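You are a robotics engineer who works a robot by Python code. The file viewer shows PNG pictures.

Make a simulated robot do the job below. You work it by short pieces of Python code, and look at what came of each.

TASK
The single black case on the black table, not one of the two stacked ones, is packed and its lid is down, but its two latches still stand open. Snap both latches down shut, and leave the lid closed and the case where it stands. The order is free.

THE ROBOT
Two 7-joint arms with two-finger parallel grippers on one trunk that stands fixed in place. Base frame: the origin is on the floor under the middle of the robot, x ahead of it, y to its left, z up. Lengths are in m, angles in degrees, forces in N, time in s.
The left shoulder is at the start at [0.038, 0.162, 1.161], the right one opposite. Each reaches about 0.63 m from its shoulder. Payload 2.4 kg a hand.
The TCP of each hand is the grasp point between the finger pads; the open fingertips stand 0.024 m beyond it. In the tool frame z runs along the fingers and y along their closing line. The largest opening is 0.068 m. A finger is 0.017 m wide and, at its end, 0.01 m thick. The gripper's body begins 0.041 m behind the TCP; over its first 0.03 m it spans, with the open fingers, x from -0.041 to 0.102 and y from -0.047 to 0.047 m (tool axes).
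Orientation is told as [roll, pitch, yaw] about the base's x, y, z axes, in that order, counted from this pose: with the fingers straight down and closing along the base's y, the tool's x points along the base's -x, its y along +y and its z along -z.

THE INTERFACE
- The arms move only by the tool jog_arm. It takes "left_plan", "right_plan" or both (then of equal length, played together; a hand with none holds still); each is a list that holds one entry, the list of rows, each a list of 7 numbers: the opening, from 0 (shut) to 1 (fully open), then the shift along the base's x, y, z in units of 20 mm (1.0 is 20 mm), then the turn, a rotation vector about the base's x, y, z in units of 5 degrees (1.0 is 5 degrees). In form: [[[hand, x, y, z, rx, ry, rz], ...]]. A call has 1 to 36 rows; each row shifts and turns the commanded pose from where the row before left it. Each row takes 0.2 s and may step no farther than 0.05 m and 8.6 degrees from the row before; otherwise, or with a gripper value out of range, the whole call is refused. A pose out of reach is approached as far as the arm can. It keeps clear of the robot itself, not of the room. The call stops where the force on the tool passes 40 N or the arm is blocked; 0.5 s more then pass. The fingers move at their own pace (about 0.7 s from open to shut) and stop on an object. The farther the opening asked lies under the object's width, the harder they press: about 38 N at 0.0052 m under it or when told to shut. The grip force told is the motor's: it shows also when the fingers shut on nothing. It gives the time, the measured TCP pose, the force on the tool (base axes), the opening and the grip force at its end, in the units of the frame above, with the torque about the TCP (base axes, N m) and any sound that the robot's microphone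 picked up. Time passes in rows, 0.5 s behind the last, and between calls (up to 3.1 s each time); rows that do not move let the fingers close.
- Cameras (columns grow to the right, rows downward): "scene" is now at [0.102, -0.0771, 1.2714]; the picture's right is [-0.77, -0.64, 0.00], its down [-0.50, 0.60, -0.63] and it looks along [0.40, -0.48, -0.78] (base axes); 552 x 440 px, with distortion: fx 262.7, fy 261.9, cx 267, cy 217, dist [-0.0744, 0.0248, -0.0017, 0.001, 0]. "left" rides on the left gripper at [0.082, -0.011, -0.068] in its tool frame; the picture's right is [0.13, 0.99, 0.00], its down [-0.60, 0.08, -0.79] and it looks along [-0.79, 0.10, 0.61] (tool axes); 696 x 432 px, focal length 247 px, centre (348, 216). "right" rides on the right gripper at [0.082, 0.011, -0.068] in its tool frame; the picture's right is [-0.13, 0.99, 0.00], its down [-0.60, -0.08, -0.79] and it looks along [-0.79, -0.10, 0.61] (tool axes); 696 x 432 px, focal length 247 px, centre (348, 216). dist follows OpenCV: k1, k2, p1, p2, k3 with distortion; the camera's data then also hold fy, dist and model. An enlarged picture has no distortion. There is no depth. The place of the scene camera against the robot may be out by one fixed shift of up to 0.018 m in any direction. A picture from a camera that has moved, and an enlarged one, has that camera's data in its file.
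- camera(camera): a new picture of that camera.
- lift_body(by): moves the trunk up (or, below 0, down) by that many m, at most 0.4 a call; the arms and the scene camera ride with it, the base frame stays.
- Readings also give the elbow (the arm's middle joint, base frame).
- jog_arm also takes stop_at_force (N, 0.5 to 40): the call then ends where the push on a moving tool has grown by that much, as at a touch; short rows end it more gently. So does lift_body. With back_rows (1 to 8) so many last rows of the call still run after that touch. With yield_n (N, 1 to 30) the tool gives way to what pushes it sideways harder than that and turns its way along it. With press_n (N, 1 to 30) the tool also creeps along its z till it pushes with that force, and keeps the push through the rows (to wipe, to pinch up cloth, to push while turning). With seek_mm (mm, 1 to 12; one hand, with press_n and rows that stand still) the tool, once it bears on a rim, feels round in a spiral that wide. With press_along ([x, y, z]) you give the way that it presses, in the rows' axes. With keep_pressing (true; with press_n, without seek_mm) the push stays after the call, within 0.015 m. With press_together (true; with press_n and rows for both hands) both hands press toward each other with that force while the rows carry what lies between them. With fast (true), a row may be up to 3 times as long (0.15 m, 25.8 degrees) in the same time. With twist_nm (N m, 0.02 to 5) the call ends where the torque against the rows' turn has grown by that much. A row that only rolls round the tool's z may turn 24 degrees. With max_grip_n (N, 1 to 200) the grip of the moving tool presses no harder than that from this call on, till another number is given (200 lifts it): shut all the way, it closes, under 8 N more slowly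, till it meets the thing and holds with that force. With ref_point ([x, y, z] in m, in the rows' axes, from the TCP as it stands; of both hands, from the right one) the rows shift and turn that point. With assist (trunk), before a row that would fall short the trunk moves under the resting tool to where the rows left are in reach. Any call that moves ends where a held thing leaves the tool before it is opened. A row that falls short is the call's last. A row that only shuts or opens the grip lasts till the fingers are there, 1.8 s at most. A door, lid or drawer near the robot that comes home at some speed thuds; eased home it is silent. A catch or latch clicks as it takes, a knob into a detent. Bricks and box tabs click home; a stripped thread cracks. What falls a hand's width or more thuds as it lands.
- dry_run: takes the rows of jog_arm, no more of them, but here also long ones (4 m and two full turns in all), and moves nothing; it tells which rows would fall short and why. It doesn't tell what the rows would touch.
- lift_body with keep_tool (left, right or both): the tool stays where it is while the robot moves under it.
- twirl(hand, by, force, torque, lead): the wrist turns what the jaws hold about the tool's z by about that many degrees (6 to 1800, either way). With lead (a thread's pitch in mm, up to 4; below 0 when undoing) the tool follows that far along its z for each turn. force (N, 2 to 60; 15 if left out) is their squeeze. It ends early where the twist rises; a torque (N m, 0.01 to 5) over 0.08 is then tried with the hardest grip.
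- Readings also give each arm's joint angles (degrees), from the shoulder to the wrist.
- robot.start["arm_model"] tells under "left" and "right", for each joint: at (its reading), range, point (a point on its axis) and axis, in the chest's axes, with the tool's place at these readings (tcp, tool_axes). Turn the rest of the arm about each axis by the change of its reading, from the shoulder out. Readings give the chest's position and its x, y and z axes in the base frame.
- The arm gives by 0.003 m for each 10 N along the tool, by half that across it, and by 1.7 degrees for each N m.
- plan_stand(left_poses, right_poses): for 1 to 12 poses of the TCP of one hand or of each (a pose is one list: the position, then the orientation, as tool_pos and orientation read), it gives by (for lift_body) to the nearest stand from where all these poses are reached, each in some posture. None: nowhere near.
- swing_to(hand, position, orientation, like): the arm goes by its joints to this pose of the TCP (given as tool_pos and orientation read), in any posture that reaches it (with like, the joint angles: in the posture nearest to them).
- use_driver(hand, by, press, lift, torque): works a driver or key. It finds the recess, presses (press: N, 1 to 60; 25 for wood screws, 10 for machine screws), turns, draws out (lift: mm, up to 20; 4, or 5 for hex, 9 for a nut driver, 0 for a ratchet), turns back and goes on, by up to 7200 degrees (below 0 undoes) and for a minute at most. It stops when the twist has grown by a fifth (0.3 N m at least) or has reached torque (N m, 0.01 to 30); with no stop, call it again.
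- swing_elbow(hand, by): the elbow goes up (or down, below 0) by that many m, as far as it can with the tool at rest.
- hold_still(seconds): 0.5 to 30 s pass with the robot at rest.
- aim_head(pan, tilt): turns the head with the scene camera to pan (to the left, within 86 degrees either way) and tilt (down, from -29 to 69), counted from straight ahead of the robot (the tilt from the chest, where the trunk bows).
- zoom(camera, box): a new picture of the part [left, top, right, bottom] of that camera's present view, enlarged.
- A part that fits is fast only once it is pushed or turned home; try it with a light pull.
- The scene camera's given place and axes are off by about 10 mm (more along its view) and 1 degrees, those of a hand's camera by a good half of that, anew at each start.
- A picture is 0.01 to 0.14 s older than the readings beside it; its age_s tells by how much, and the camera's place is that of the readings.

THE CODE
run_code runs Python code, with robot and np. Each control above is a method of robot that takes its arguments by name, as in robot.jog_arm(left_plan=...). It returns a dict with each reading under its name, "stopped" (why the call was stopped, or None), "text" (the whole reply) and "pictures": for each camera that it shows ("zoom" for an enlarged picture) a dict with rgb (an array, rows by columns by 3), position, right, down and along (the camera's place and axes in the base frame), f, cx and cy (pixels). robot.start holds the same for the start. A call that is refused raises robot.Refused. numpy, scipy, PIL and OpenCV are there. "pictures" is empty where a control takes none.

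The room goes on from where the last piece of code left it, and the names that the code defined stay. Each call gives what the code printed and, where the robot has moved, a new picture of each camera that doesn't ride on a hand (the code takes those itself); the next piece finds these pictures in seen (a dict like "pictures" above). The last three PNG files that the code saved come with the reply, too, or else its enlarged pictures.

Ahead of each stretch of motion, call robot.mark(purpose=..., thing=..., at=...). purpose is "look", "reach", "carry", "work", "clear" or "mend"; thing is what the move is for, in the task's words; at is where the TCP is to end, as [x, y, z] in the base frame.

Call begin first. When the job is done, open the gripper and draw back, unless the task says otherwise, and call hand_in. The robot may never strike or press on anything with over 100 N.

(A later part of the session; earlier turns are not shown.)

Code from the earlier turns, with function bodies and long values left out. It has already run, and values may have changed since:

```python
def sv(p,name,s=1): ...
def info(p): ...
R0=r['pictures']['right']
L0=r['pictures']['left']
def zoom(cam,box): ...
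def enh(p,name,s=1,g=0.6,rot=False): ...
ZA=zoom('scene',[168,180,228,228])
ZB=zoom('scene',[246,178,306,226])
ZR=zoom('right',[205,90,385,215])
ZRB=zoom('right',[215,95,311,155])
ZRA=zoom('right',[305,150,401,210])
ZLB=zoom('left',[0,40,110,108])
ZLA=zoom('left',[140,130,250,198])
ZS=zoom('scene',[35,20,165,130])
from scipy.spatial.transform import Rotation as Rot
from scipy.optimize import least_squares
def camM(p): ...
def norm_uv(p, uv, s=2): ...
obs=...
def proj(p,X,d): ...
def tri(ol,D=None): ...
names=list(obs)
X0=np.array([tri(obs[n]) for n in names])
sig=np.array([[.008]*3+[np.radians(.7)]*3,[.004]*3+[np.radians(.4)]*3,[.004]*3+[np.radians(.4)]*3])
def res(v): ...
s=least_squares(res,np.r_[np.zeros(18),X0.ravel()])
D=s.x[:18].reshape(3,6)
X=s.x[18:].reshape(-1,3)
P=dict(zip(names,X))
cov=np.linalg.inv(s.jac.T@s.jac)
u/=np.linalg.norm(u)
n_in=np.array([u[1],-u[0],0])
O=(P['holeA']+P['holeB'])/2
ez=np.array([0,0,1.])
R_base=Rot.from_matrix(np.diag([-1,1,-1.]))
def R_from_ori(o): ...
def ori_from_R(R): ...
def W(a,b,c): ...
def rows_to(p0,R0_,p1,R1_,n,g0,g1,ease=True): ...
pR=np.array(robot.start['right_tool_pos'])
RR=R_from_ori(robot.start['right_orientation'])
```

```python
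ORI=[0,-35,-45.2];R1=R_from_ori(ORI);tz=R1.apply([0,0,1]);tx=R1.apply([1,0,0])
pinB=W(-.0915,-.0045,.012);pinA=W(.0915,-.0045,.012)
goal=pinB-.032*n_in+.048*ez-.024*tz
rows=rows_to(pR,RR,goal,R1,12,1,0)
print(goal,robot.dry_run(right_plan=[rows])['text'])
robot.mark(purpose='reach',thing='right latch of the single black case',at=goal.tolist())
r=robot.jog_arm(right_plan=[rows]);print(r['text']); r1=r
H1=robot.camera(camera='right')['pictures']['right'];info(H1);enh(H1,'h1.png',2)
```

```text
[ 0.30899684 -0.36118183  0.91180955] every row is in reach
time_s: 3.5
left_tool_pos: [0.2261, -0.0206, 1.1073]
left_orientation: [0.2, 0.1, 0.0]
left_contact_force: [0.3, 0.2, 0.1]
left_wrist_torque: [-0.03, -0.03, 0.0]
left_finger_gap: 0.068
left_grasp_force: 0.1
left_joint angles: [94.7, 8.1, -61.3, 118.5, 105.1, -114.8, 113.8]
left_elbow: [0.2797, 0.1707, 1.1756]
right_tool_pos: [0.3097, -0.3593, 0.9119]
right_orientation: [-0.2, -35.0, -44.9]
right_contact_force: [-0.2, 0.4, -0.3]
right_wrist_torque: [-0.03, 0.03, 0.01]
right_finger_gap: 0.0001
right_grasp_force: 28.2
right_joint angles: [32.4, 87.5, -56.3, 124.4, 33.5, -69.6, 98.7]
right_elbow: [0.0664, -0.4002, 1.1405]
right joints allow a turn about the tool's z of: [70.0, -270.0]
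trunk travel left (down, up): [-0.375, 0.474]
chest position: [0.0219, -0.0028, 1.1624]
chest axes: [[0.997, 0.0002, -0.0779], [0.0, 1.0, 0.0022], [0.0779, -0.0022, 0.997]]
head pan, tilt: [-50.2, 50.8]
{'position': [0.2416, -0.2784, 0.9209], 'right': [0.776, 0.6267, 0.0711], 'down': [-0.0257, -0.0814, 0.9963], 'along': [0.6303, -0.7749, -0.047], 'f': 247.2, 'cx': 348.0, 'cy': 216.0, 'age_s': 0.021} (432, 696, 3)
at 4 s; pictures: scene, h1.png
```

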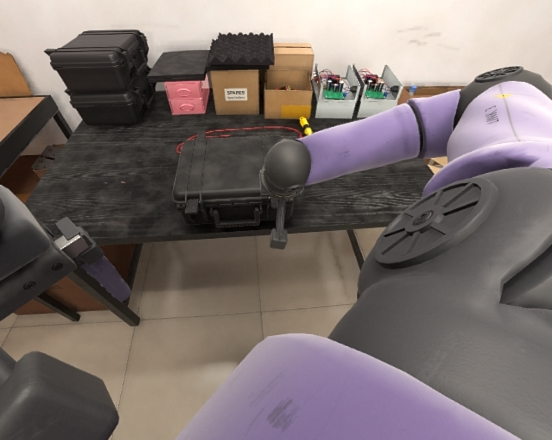

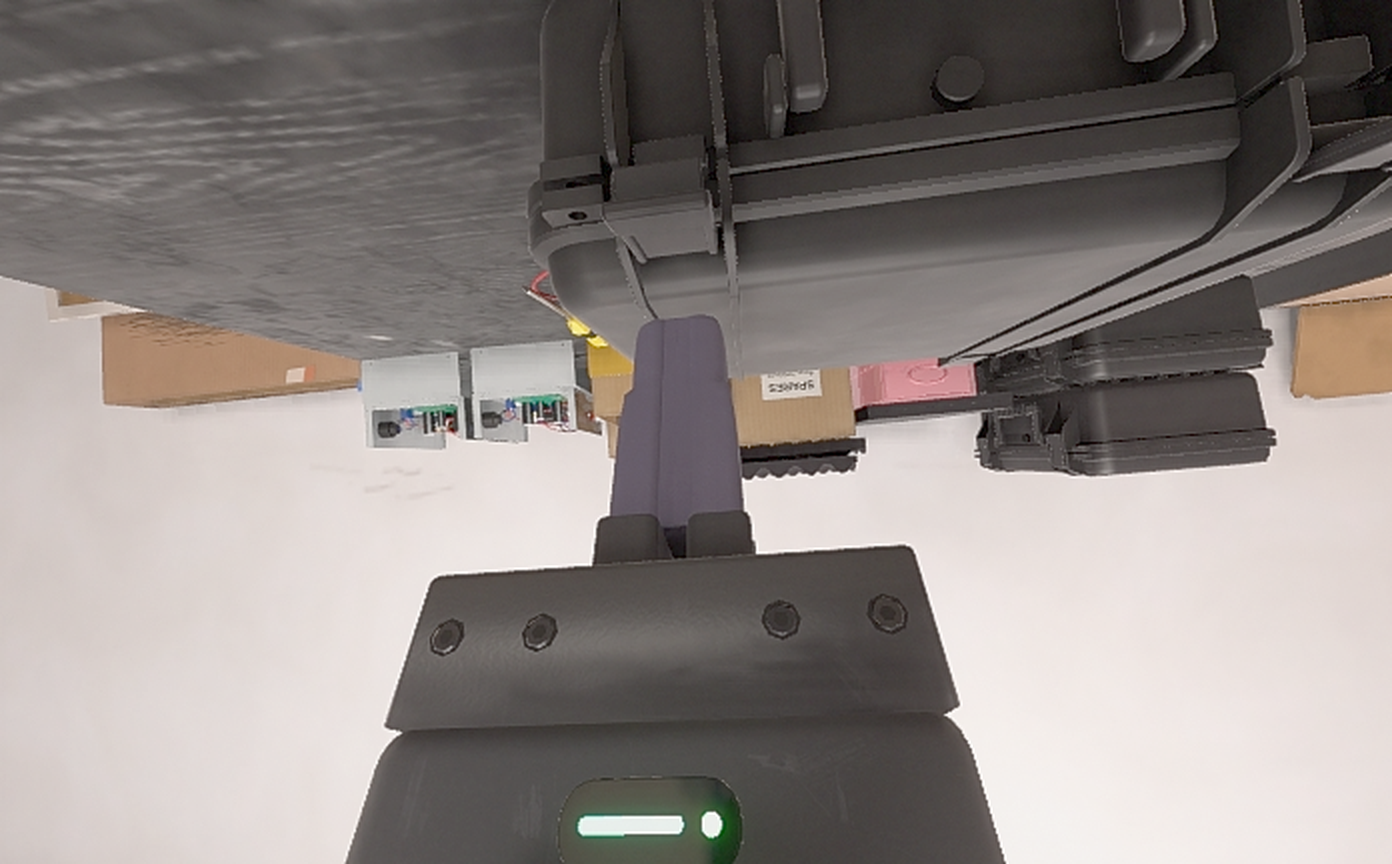

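```python
HB=zoom('right',[250,50,410,150]); info(HB); enh(HB,'hb.png',2,0.5)
HA=zoom('right',[516,0,696,130]); info(HA); enh(HA,'ha.png',2,0.5)
HF=zoom('right',[200,140,500,330]); info(HF); enh(HF,'hf.png',2,0.5)
```

```text
{'position': [0.2416, -0.2784, 0.9209], 'right': [0.776, 0.6267, 0.0711], 'down': [-0.0257, -0.0814, 0.9963], 'along': [0.6303, -0.7749, -0.047], 'f': 1067.7, 'cx': 425.8, 'cy': 717.1, 'age_s': 0.021} (432, 696, 3)
{'position': [0.2416, -0.2784, 0.9209], 'right': [0.776, 0.6267, 0.0711], 'down': [-0.0257, -0.0814, 0.9963], 'along': [0.6303, -0.7749, -0.047], 'f': 821.3, 'cx': -460.4, 'cy': 717.8, 'age_s': 0.021} (432, 696, 3)
{'position': [0.2416, -0.2784, 0.9209], 'right': [0.776, 0.6267, 0.0711], 'down': [-0.0257, -0.0814, 0.9963], 'along': [0.6303, -0.7749, -0.047], 'f': 562.0, 'cx': 343.5, 'cy': 172.8, 'age_s': 0.021} (432, 696, 3)
at 4 s; pictures: hb.png, ha.png, hf.png
```

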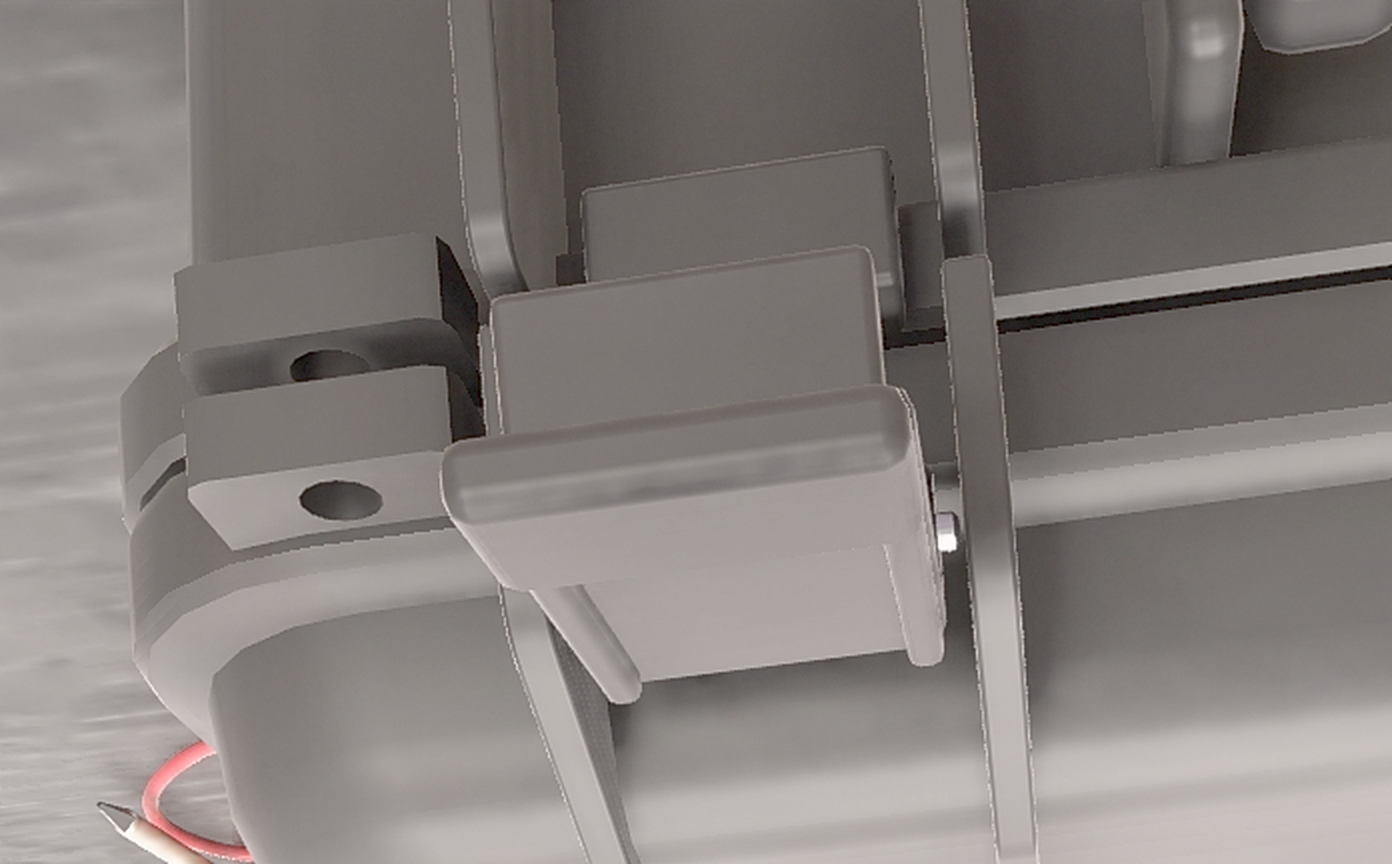

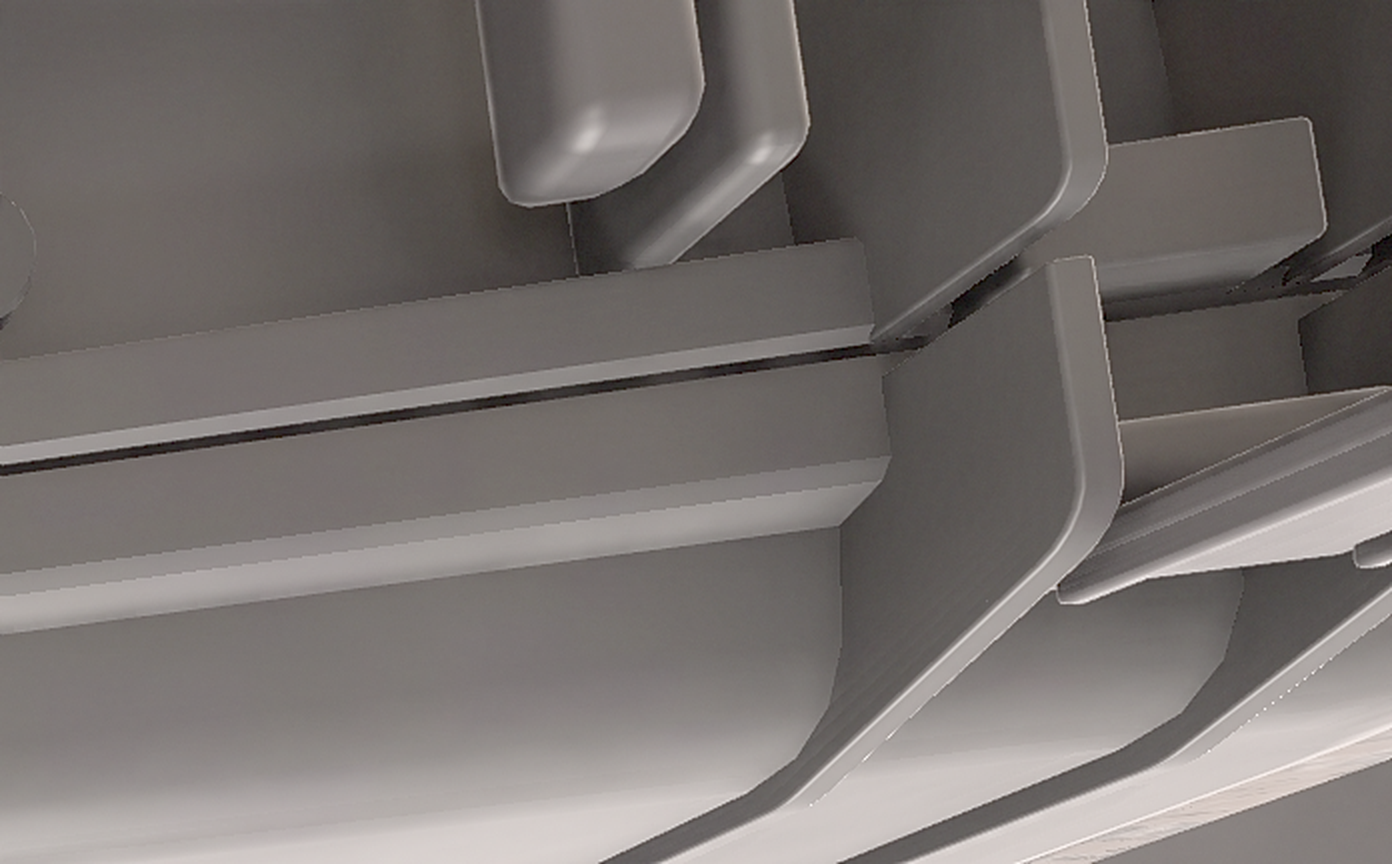

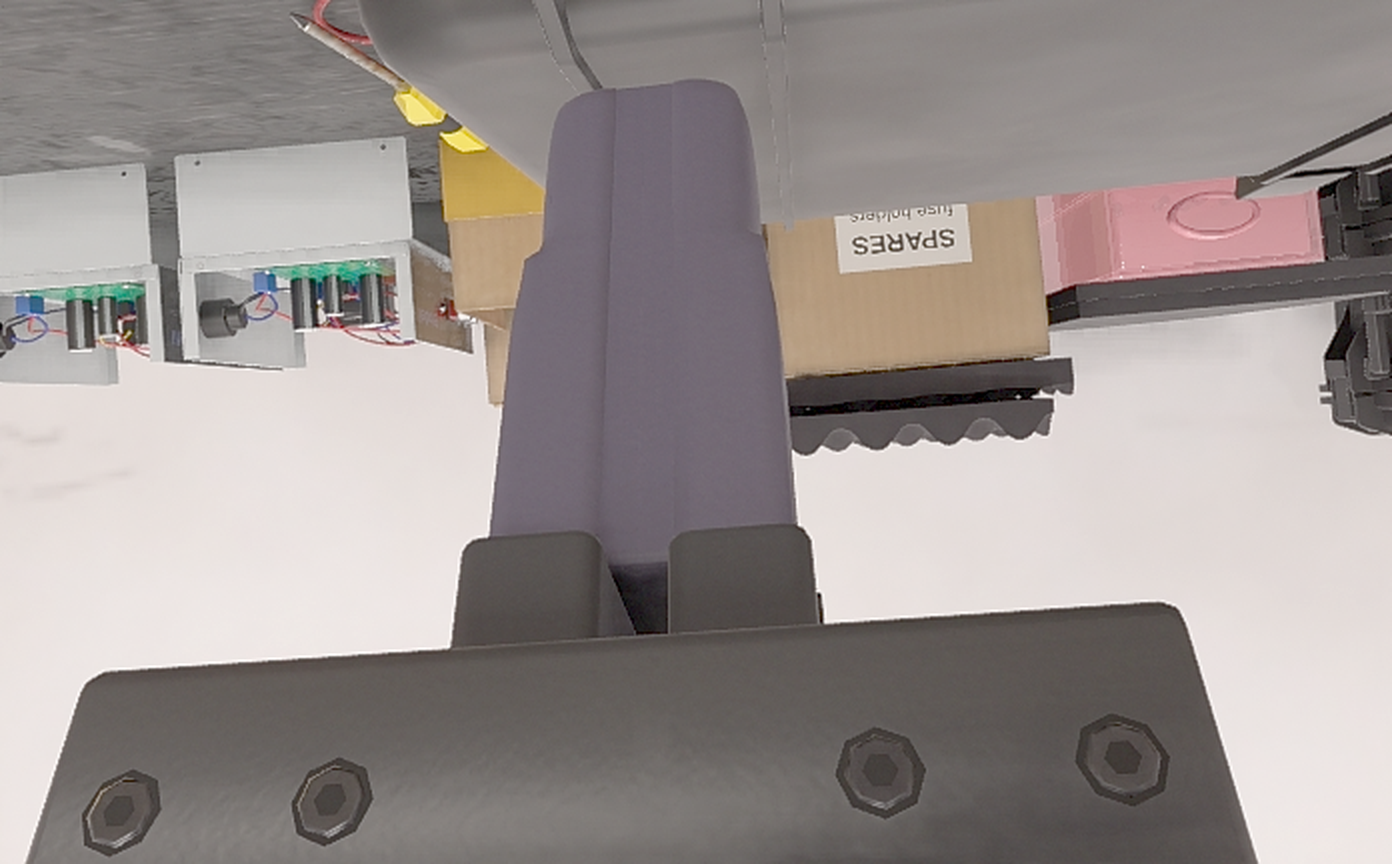

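```python
L1=zoom('left',[0,30,160,130]); info(L1); enh(L1,'l1.png',2)
S1=zoom('scene',[230,130,340,255]); info(S1); enh(S1,'s1.png',2)
print(robot.camera(camera='right')['text'])
```

```text
{'position': [0.1435, -0.0306, 1.1757], 'right': [-0.1307, 0.9914, 0.0027], 'down': [0.6061, 0.0778, 0.7916], 'along': [0.7845, 0.1051, -0.6111], 'f': 1067.7, 'cx': 1503.4, 'cy': 803.5, 'age_s': 0.031} (432, 696, 3)
{'position': [0.1021, -0.0774, 1.2714], 'right': [-0.7679, -0.6406, 0.0015], 'down': [-0.4985, 0.5961, -0.6294], 'along': [0.4023, -0.4841, -0.7771], 'f': 918.7, 'cx': 212.1, 'cy': 308.5, 'age_s': 0.044} (443, 552, 3)
taken
at 4 s; pictures: l1.png, s1.png
```

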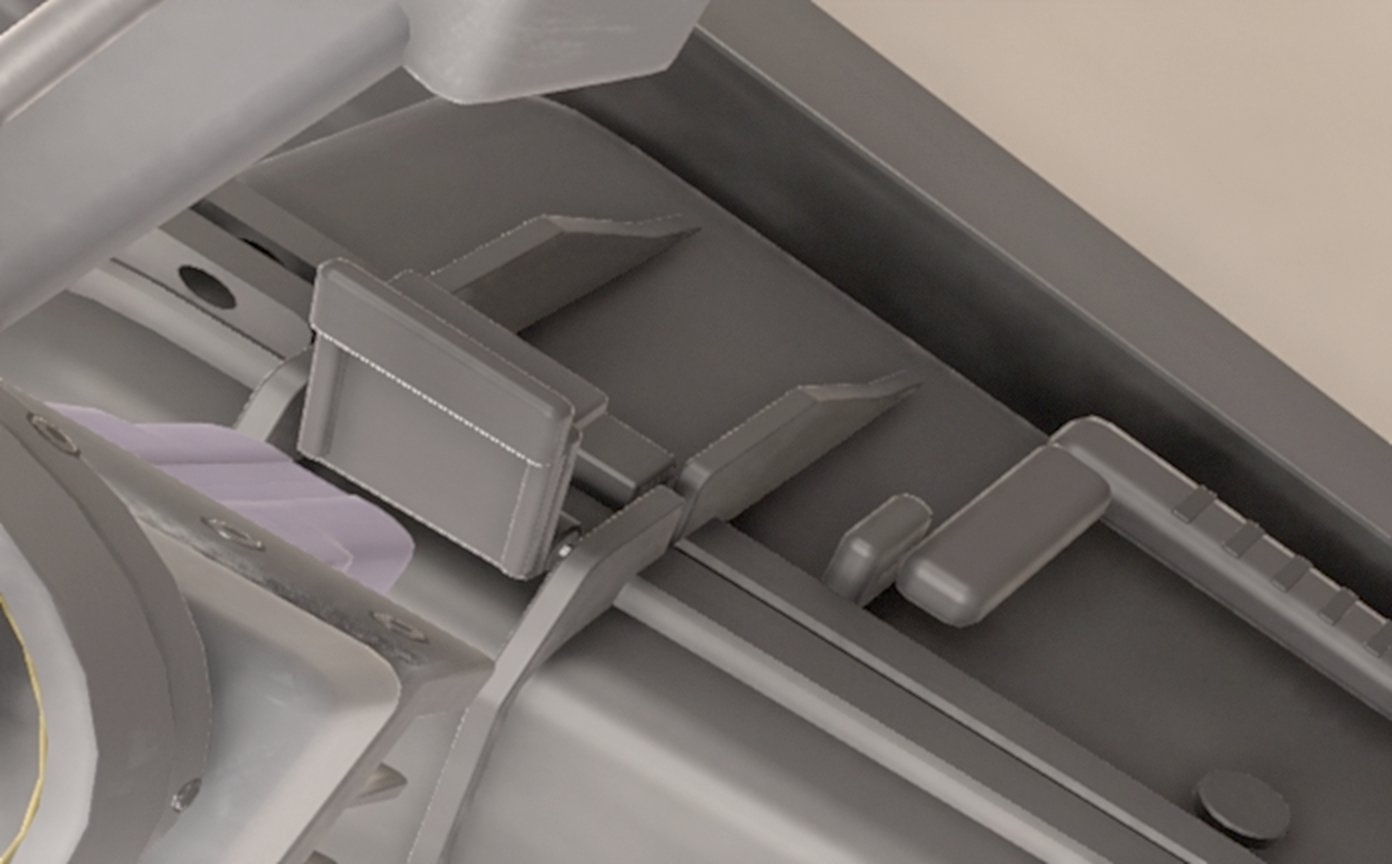

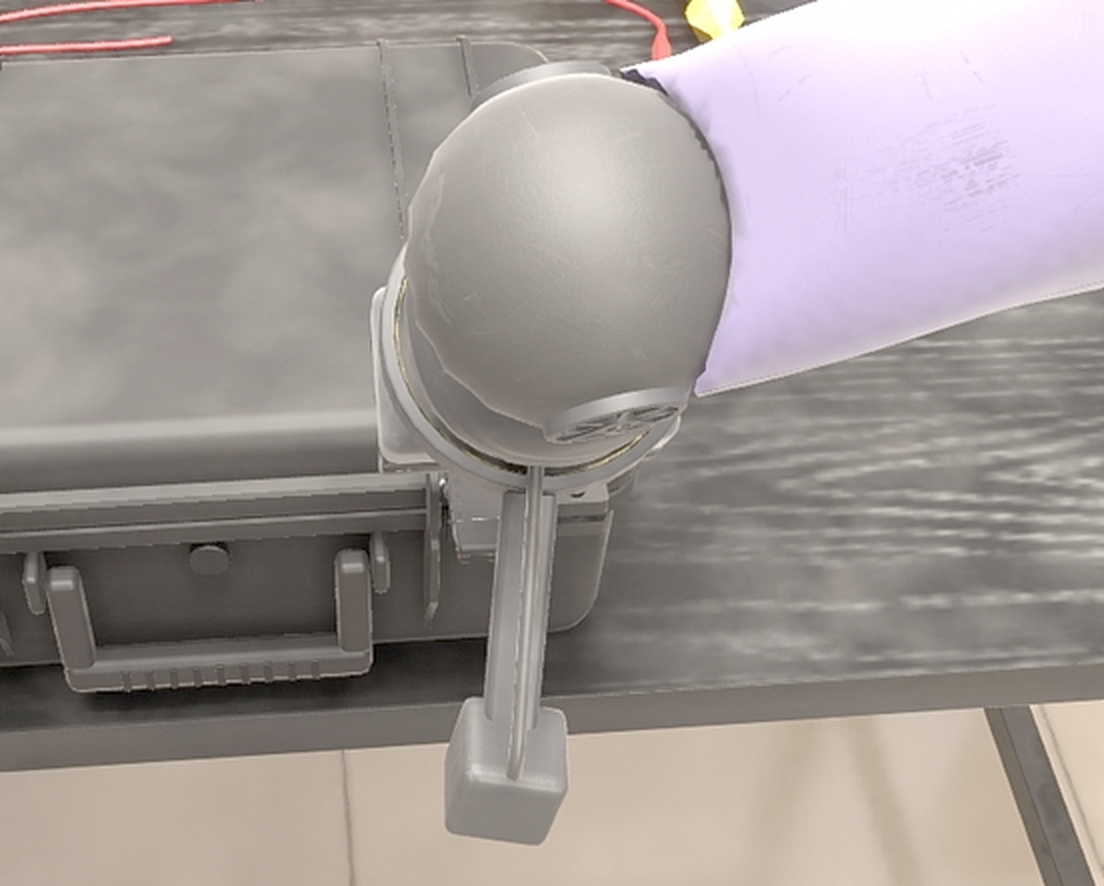

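```python
add={'holeB':(HB,(341,500)),'BtipO':(HB,(462,512)),'BtipI':(HB,(897,458)),'BtabO':(HB,(510,588)),'BtabI':(HB,(920,540)),
'BrootO':(HB,(618,703)),'BrootI':(HB,(935,665)),'BpinI':(HB,(947,532)),'BlidribI_low':(HB,(967,258)),'AlidribI_low':(HA,(1072,259)),'ArootI':(HA,(1068,602))}
obs2={k:list(v) for k,v in obs.items()}
for k,(p,uv) in add.items(): obs2[k].append((1,p,uv))
obs2['valve']=[(1,ZRA,(83,86)),(2,L1,(1243,804)),(0,S1,(209,560)),(1,H1,(960,77))]
obs2['BlidribI_top']=[(1,ZR,(463,490)),(2,ZLB,(700,900))][:1]+[(2,L1,(487,700)),(1,H1,(732,300))]
obs2['BcatchI_low']=[(1,HB,(886,148)),(2,ZLB,(990,540))]
obs2['BhookI']=[(1,HB,(866,247)),(2,ZLB,(891,448)),(0,ZB,(481,576))]
def Rd(d): return Rot.from_rotvec(d[3:]).as_matrix()
def proj(p,X,d):
    q=Rd(d)@(camM(p)@(X-np.array(p['position']))-d[:3]); return q[:2]/q[2]
def pix(p,X,c,s=2):
    q=proj(p,X,D[c]); return (np.array([q[0]*p['f']+p['cx'],q[1]*p['f']+p['cy']])+.5)*s-.5
def tool(r,h='right'): return np.array(r[h+'_tool_pos']),R_from_ori(r[h+'_orientation'])
def TW(r,x,h='right'):
    p,R=tool(r,h); return p+R.apply(x)
names=list(obs2)
X0=np.array([P[n] if n in P else tri(obs2[n]) for n in names])
pairs=[('holeA','holeB'),('AkinkI','BkinkI'),('AkinkO','BkinkO'),('AlidribI_low','BlidribI_low')]
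def res(v,verbose=False):
    D=v[:18].reshape(3,6);xs,y1,y2,zs,fx=v[18:23];X=v[23:].reshape(-1,3);o=[(D/sig).ravel(),[(fx-.0075)/.001,(y2-.035)/.01]]
    Q=dict(zip(names,X))
    for i,n in enumerate(names):
        for c,p,uv in obs2[n]:
            dist=np.linalg.norm(X[i]-p['position'])
            e=(proj(p,X[i],D[c])-norm_uv(p,uv))*dist/.0006; o.append(e)
            if verbose and np.abs(e).max()>2: print(n,c,e)
    F=[(1,HF,(648,85),2,TW(r1,[fx,0,.024])),(1,R0,(402,250),1.5,TW(robot.start,[fx,-.034,.024])),(1,R0,(620,226),1.5,TW(robot.start,[fx,.034,.024])),
       (2,L0,(431,235),1.5,TW(robot.start,[fx,-.034,.024],'left')),(2,L0,(646,257),1.5,TW(robot.start,[fx,.034,.024],'left'))]
    for c,p,uv,s_,Xw in F:
        e=(proj(p,Xw,D[c])-norm_uv(p,uv,s_))*.12/.001;o.append(e)
        if verbose: print('finger',c,e)
    for uv,y in (((121,811),-y2),((331,801),-y1),((880,772),y1),((1122,759),y2)):
        e=(proj(HF,TW(r1,[xs,y,zs]),D[1])-norm_uv(HF,uv))*.06/.0003;o.append(e)
        if verbose: print('screw',e)
    o.append([(Q[a][2]-Q[b][2])/.001 for a,b in pairs])
    return np.concatenate(o)
s=least_squares(res,np.r_[np.zeros(18),.015,.02,.035,-.05,.008,X0.ravel()],loss='soft_l1')
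res(s.x,True)
D=s.x[:18].reshape(3,6);X=s.x[23:].reshape(-1,3);P=dict(zip(names,X))
print(s.cost,np.round(D[:,:3],4),np.round(np.degrees(D[:,3:]),2),s.x[18:23])
cov=np.linalg.inv(s.jac.T@s.jac); print('sd',np.sqrt(np.diag(cov))[23:29])
u=sum(P[a]-P[b] for a,b in pairs);u[2]=0;u/=np.linalg.norm(u)
n_in=np.array([u[1],-u[0],0]);print(u,n_in,np.degrees(np.arctan2(n_in[1],n_in[0])))
O=(P['holeA']+P['holeB'])/2
def C(X): return np.round([(X-O)@u,(X-O)@n_in,X[2]-O[2]],4)
for i,n in enumerate(names): print(n,np.round(X[i],4),C(X[i]))
print('tip',C(TW(r1,[0,0,.024])))
```

```text
finger 1 [ 1.14680587 -1.27116324]
finger 1 [1.09477586 0.3914192 ]
finger 1 [-1.21192992  0.45470515]
finger 2 [ 0.6636108  -0.08217624]
finger 2 [-0.84600762 -0.32812132]
screw [ 0.05074242 -0.44135276]
screw [-0.07279223 -0.3903418 ]
screw [-0.03958329  0.23487522]
screw [0.09744759 0.54336089]
21.703807307736128 [[-0.      0.017  -0.0051]
 [ 0.0036 -0.0005 -0.0021]
 [-0.0057 -0.0016 -0.0024]] [[-1.18 -0.29  0.23]
 [ 0.38  0.19 -0.53]
 [-0.21  0.24 -0.1 ]] [ 0.02328612  0.01455223  0.02648881 -0.05168864  0.00795629]
sd [0.00234494 0.00160552 0.00160146 0.00122928 0.00165717 0.00141237]
[0.70994366 0.70425848 0.        ] [ 0.70425848 -0.70994366  0.        ] -45.23033136301855
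holeA [ 0.4807 -0.2433  0.8452] [ 1.184e-01 -1.000e-04  0.000e+00]
holeB [ 0.3128 -0.4103  0.8452] [-1.184e-01  1.000e-04 -0.000e+00]
AtipO [ 0.438  -0.2271  0.8674] [ 0.0995 -0.0417  0.0222]
AtipI [ 0.4224 -0.2427  0.8679] [ 0.0775 -0.0417  0.0227]
ArootO [ 0.4665 -0.2557  0.8625] [ 0.0996 -0.0014  0.0173]
ArootI [ 0.4513 -0.272   0.8618] [ 0.0773 -0.0005  0.0166]
AtabO [ 0.4456 -0.2348  0.8678] [ 0.0995 -0.0309  0.0226]
AtabI [ 0.4298 -0.2508  0.8679] [ 0.077  -0.0307  0.0227]
BtipI [ 0.3126 -0.3512  0.8679] [-0.0769 -0.0419  0.0227]
BtipO [ 0.2965 -0.3664  0.8688] [-0.0991 -0.0424  0.0236]
BrootI [ 0.3418 -0.3806  0.8621] [-0.0769 -0.0005  0.0169]
BrootO [ 0.3258 -0.3962  0.8626] [-0.0993 -0.0007  0.0174]
BtabI [ 0.3209 -0.3591  0.8674] [-0.0766 -0.0305  0.0222]
BtabO [ 0.3049 -0.3755  0.8673] [-0.0995 -0.0301  0.0221]
ApinI [ 0.4471 -0.2705  0.8569] [ 0.0754 -0.0046  0.0117]
BpinI [ 0.341  -0.378   0.8553] [-0.0757 -0.0029  0.0101]
AkinkI [ 0.441  -0.2681  0.8072] [ 0.0728 -0.0105 -0.038 ]
AbotI [ 0.4574 -0.2849  0.7658] [ 0.0726  0.013  -0.0794]
AkinkO [ 0.4638 -0.2462  0.8067] [ 0.1044 -0.01   -0.0385]
AbotO [ 0.4795 -0.2627  0.7656] [ 0.1039  0.0127 -0.0796]
BkinkI [ 0.3379 -0.3707  0.8069] [-0.0727 -0.0103 -0.0383]
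BbotI [ 0.3546 -0.388   0.7649] [-0.073   0.0137 -0.0803]
BkinkO [ 0.3158 -0.393   0.8067] [-0.1041 -0.01   -0.0385]
BbotO [ 0.3327 -0.4102  0.7645] [-0.1042  0.0141 -0.0807]
AlidribI_low [ 0.4427 -0.2697  0.8387] [ 0.0728 -0.0081 -0.0065]
BlidribI_low [ 0.339  -0.372   0.8392] [-0.0729 -0.0086 -0.006 ]
AlidribI_top [ 0.4618 -0.2889  0.8692] [0.0729 0.019  0.024 ]
valve [ 0.4014 -0.3317  0.8154] [-0.0002  0.0067 -0.0298]
BlidribI_top [ 0.3568 -0.3897  0.8713] [-0.0726  0.0165  0.0261]
BcatchI_low [ 0.3408 -0.3807  0.8263] [-0.0776 -0.0011 -0.0189]
BhookI [ 0.3171 -0.3571  0.8535] [-0.0779 -0.0346  0.0083]
tip [-0.0847 -0.0245  0.047 ]
at 4 s; pictures: none, as the robot has not moved
```

```python
pinB=W(-.0883,-.0035,.0105);pinA=W(.0883,-.0035,.0105)
def tcp_for(pin,b,c): return pin+b*n_in+c*ez-.024*tz
arc=[(-.0225,.028),(-.024,.020),(-.0255,.012),(-.027,.004),(-.0285,-.004),(-.029,-.011),(-.029,-.018),(-.0275,-.025),(-.025,-.030),(-.0225,-.033),(-.020,-.035),(-.018,-.0365),(-.016,-.038),(-.0145,-.039),(-.013,-.0395)]
def rows_pts(p0,pts,g=0):
    out=[]
    for q in pts: out.append([g]+((q-p0)/.02).tolist()+[0,0,0]);p0=q
    return out
cur=np.array(r1['right_tool_pos']); print(cur-goal)
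pts=[tcp_for(pinB,*a) for a in arc]
rows=rows_pts(cur,pts)
robot.mark(purpose='work',thing='right latch of the single black case',at=pts[-1].tolist())
r=robot.jog_arm(right_plan=[rows],stop_at_force=22);print(r['text']);r2=r
def rep(r,pin):
    t=TW(r,[0,0,.024])-pin;f=np.array(r['right_contact_force'])
    print('tip-pin',np.round([t@u,t@n_in,t[2]],4),'F',np.round([f@u,f@n_in,f[2]],1),r['stopped'])
rep(r,pinB)
H2=zoom('right',[220,110,460,260]);enh(H2,'h2.png',2,.5)
print('holeB expected',pix(H2,P['holeB'],1),'pin',pix(H2,P['BpinI'],1))
L2=zoom('left',[140,130,250,198]);enh(L2,'l2.png',2);print('holeA expected',pix(L2,P['holeA'],2))
L2b=zoom('left',[0,30,160,130]);enh(L2b,'l2b.png',2)
```

```text
[7.03161435e-04 1.88183473e-03 9.04546586e-05]
time_s: 7.8
left_tool_pos: [0.2266, -0.0211, 1.1071]
left_orientation: [0.2, 0.2, 0.0]
left_contact_force: [-0.7, 0.3, 0.5]
left_wrist_torque: [0.01, -0.01, -0.02]
left_finger_gap: 0.068
left_grasp_force: 0.1
left_joint angles: [94.7, 8.0, -61.5, 118.1, 104.9, -114.8, 113.6]
left_elbow: [0.2797, 0.1707, 1.1756]
right_tool_pos: [0.3109, -0.367, 0.8369]
right_orientation: [-0.3, -34.7, -45.3]
right_contact_force: [-2.4, 3.4, 0.8]
right_wrist_torque: [0.05, 0.04, 0.06]
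right_finger_gap: 0.0001
right_grasp_force: 27.7
right_joint angles: [26.3, 77.0, -60.9, 109.8, 22.2, -61.4, 102.2]
right_elbow: [0.079, -0.39, 1.0969]
right joints allow a turn about the tool's z of: [190.0, -280.0]
trunk travel left (down, up): [-0.375, 0.474]
chest position: [0.0216, -0.0024, 1.1623]
chest axes: [[0.997, 0.0001, -0.0776], [0.0, 1.0, 0.0018], [0.0776, -0.0018, 0.997]]
head pan, tilt: [-50.2, 50.8]
heard: click
tip-pin [-0.0011 -0.0148 -0.0385] F [ 0.7 -4.1  0.8] None
holeB expected [474.32710756 704.14273475] pin [912.42708162 777.92376856]
holeA expected [896.82632979 602.71167976]
at 8 s; pictures: scene, h2.png, l2.png, l2b.png
```

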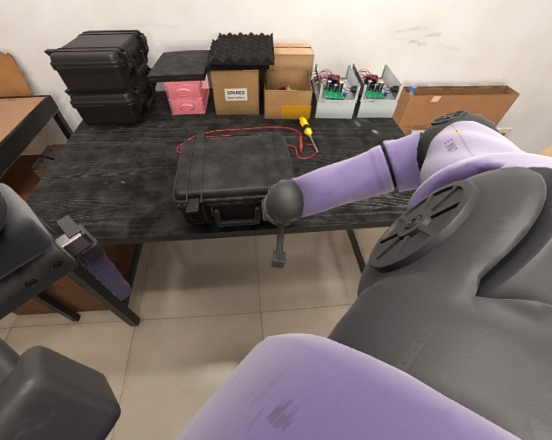

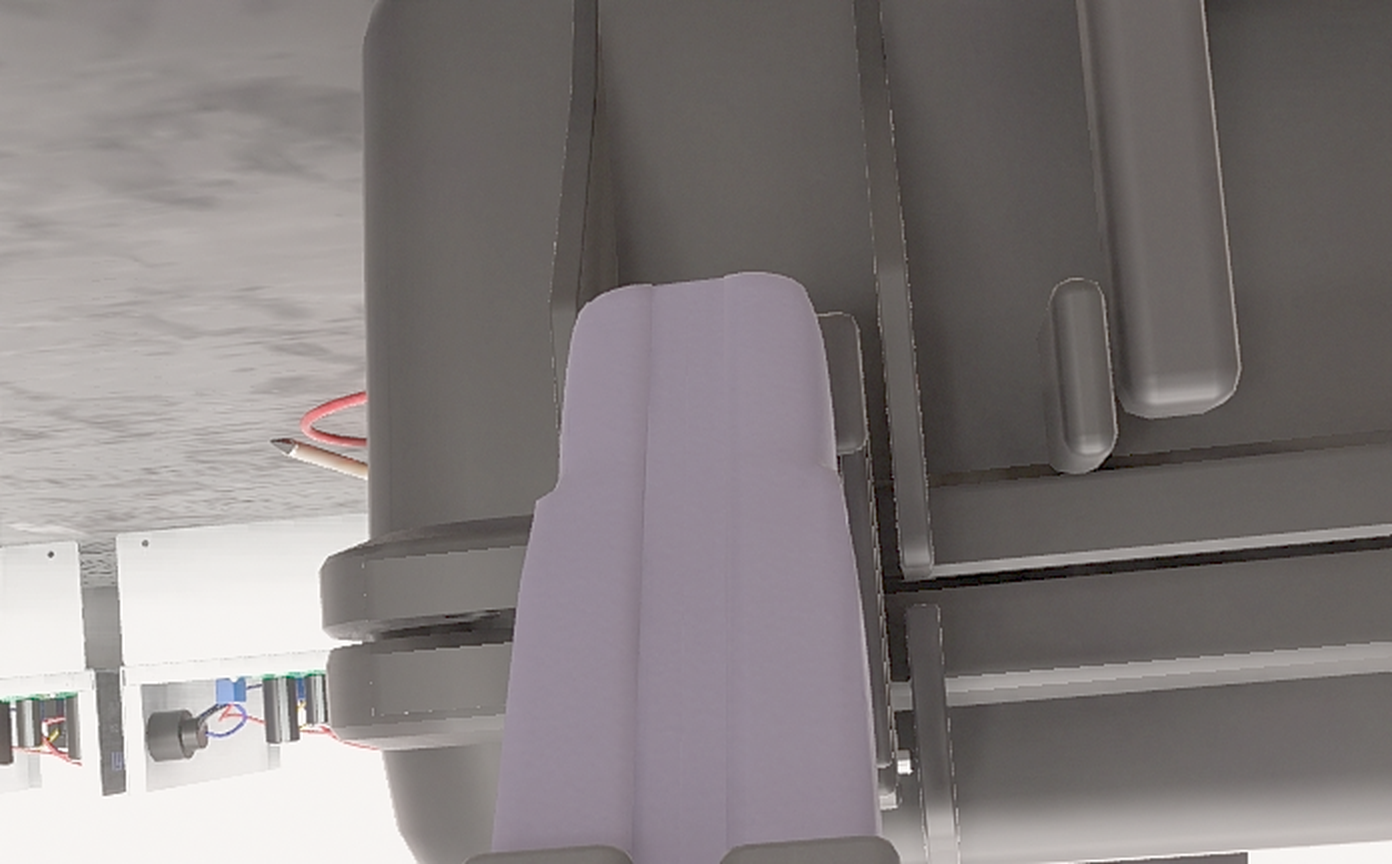

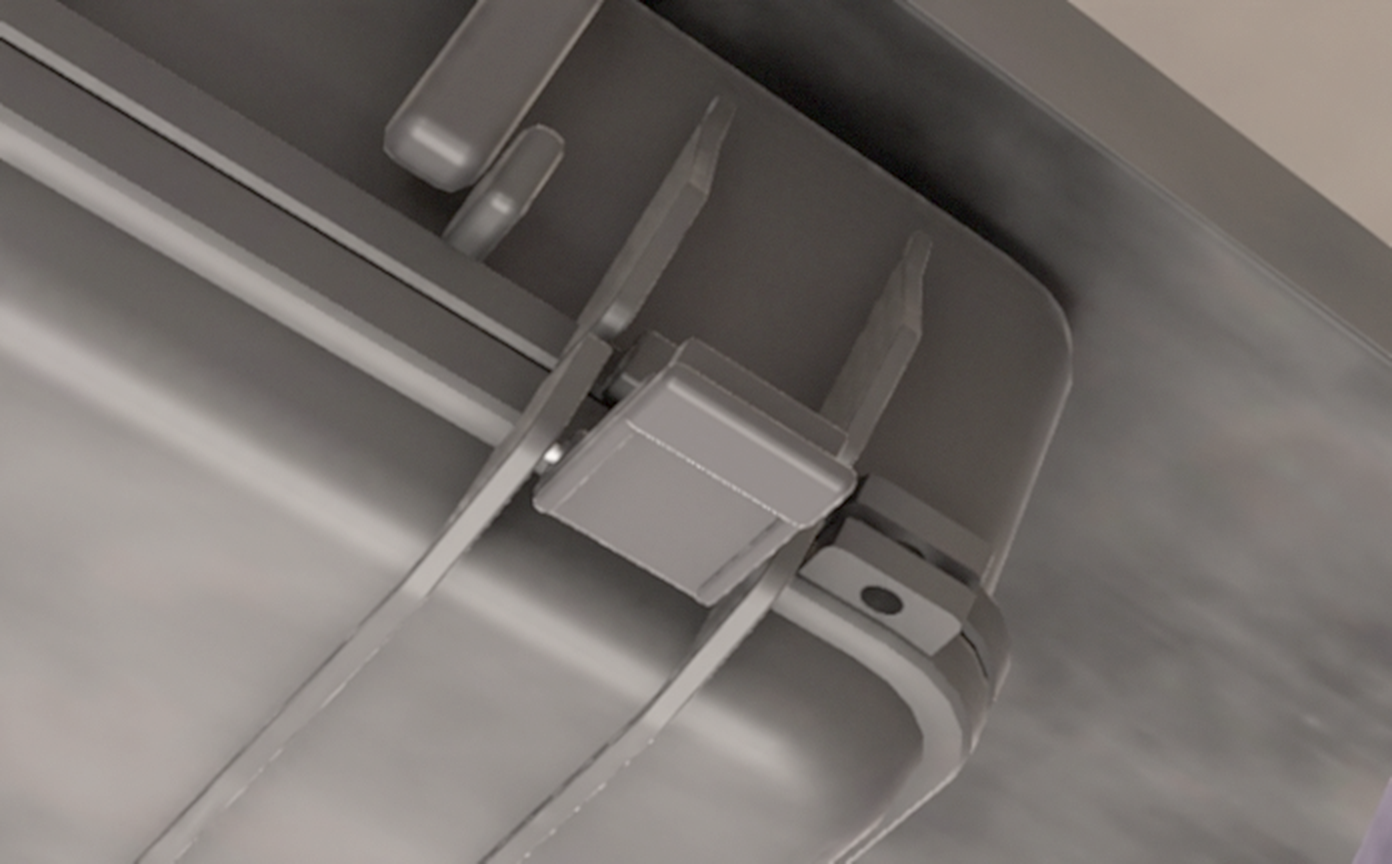

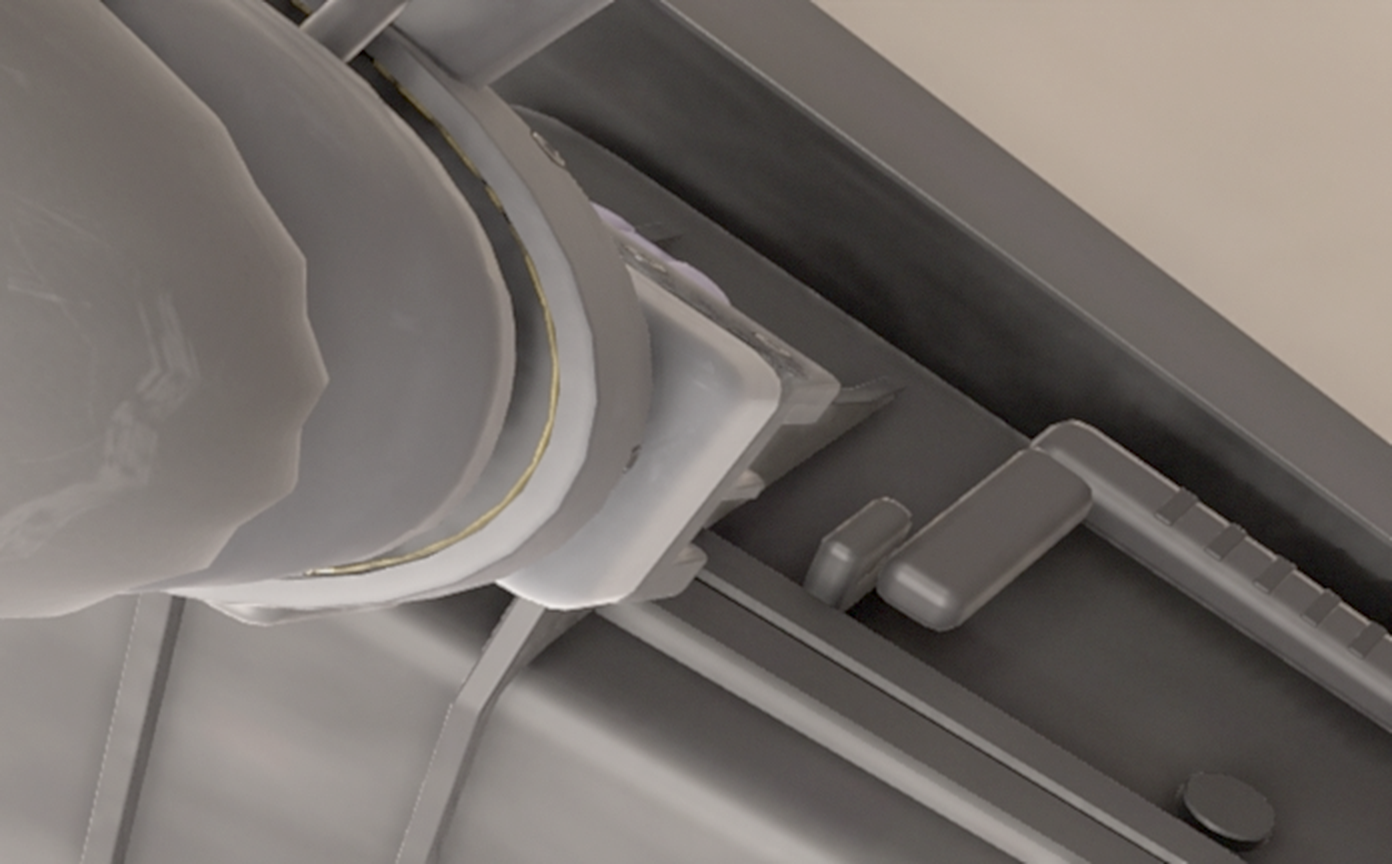

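```python
def bez(ctrl,n):
    from math import comb
    t=np.linspace(0,1,n+1)[1:];s=(1-np.cos(np.pi*t))/2*.7+.3*t;k=len(ctrl)-1
    return [sum(comb(k,i)*x**i*(1-x)**(k-i)*c for i,c in enumerate(ctrl)) for x in s]
cur=np.array(r2['right_tool_pos'])
goal=tcp_for(pinA,-.020,.035)
pts=bez([cur,cur-.045*n_in+.015*ez,goal-.09*u-.02*n_in+.015*ez,goal],10)
for q in pts: print(C(q+.024*tz))
rows=rows_pts(cur,pts)
robot.mark(purpose='reach',thing='left latch of the single black case',at=goal.tolist())
r=robot.jog_arm(right_plan=[rows]);print(r['text']);r3=r;rep(r,pinA)
H3=zoom('right',[260,50,420,170]);enh(H3,'h3.png',2,.5)
for k in ['holeA','AtipO','AtipI','ArootO','ArootI','AtabO','AtabI','ApinI','AlidribI_low']: print(k,pix(H3,P[k],1).round())
L3=zoom('left',[0,40,110,108]);enh(L3,'l3.png',2);print('holeB',pix(L3,P['holeB'],2))
```

```text
[-0.0887 -0.0241 -0.0255]
[-0.0852 -0.0323 -0.0197]
[-0.0759 -0.04   -0.0097]
[-0.0589 -0.0447  0.0043]
[-0.0342 -0.0452  0.02  ]
[-0.0044 -0.042   0.034 ]
[ 0.0265 -0.0367  0.0434]
[ 0.0543 -0.031   0.0472]
[ 0.0756 -0.0263  0.047 ]
[ 0.0883 -0.0235  0.0455]
time_s: 10.4
left_tool_pos: [0.2259, -0.0208, 1.1074]
left_orientation: [0.2, 0.1, 0.0]
left_contact_force: [0.1, 0.1, 0.5]
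left_wrist_torque: [0.0, -0.03, -0.01]
left_finger_gap: 0.068
left_grasp_force: 0.0
left_joint angles: [95.0, 7.8, -61.4, 118.5, 105.2, -114.8, 114.2]
left_elbow: [0.2777, 0.1728, 1.1749]
right_tool_pos: [0.4332, -0.241, 0.9112]
right_orientation: [-0.2, -35.0, -45.4]
right_contact_force: [0.9, 0.6, 0.2]
right_wrist_torque: [0.02, -0.01, 0.02]
right_finger_gap: 0.0001
right_grasp_force: 27.7
right_joint angles: [53.1, 43.4, -58.6, 97.4, 26.5, -93.4, 88.0]
right_elbow: [0.1899, -0.3098, 1.0478]
right joints allow a turn about the tool's z of: [150.0, -290.0]
trunk travel left (down, up): [-0.375, 0.474]
chest position: [0.0233, -0.0014, 1.1619]
chest axes: [[0.9969, 0.0001, -0.0789], [0.0, 1.0, 0.0015], [0.0789, -0.0015, 0.9969]]
head pan, tilt: [-50.2, 50.8]
tip-pin [-0.0021 -0.018   0.0358] F [1.1 0.2 0.2] None
holeA [1075.  333.]
AtipO [827. 382.]
AtipI [462. 439.]
ArootO [860. 566.]
ArootI [592. 594.]
AtabO [839. 469.]
AtabI [501. 516.]
ApinI [554. 518.]
AlidribI_low [495. 279.]
holeB [304.94115754 297.97039933]
at 10 s; pictures: scene, h3.png, l3.png
```

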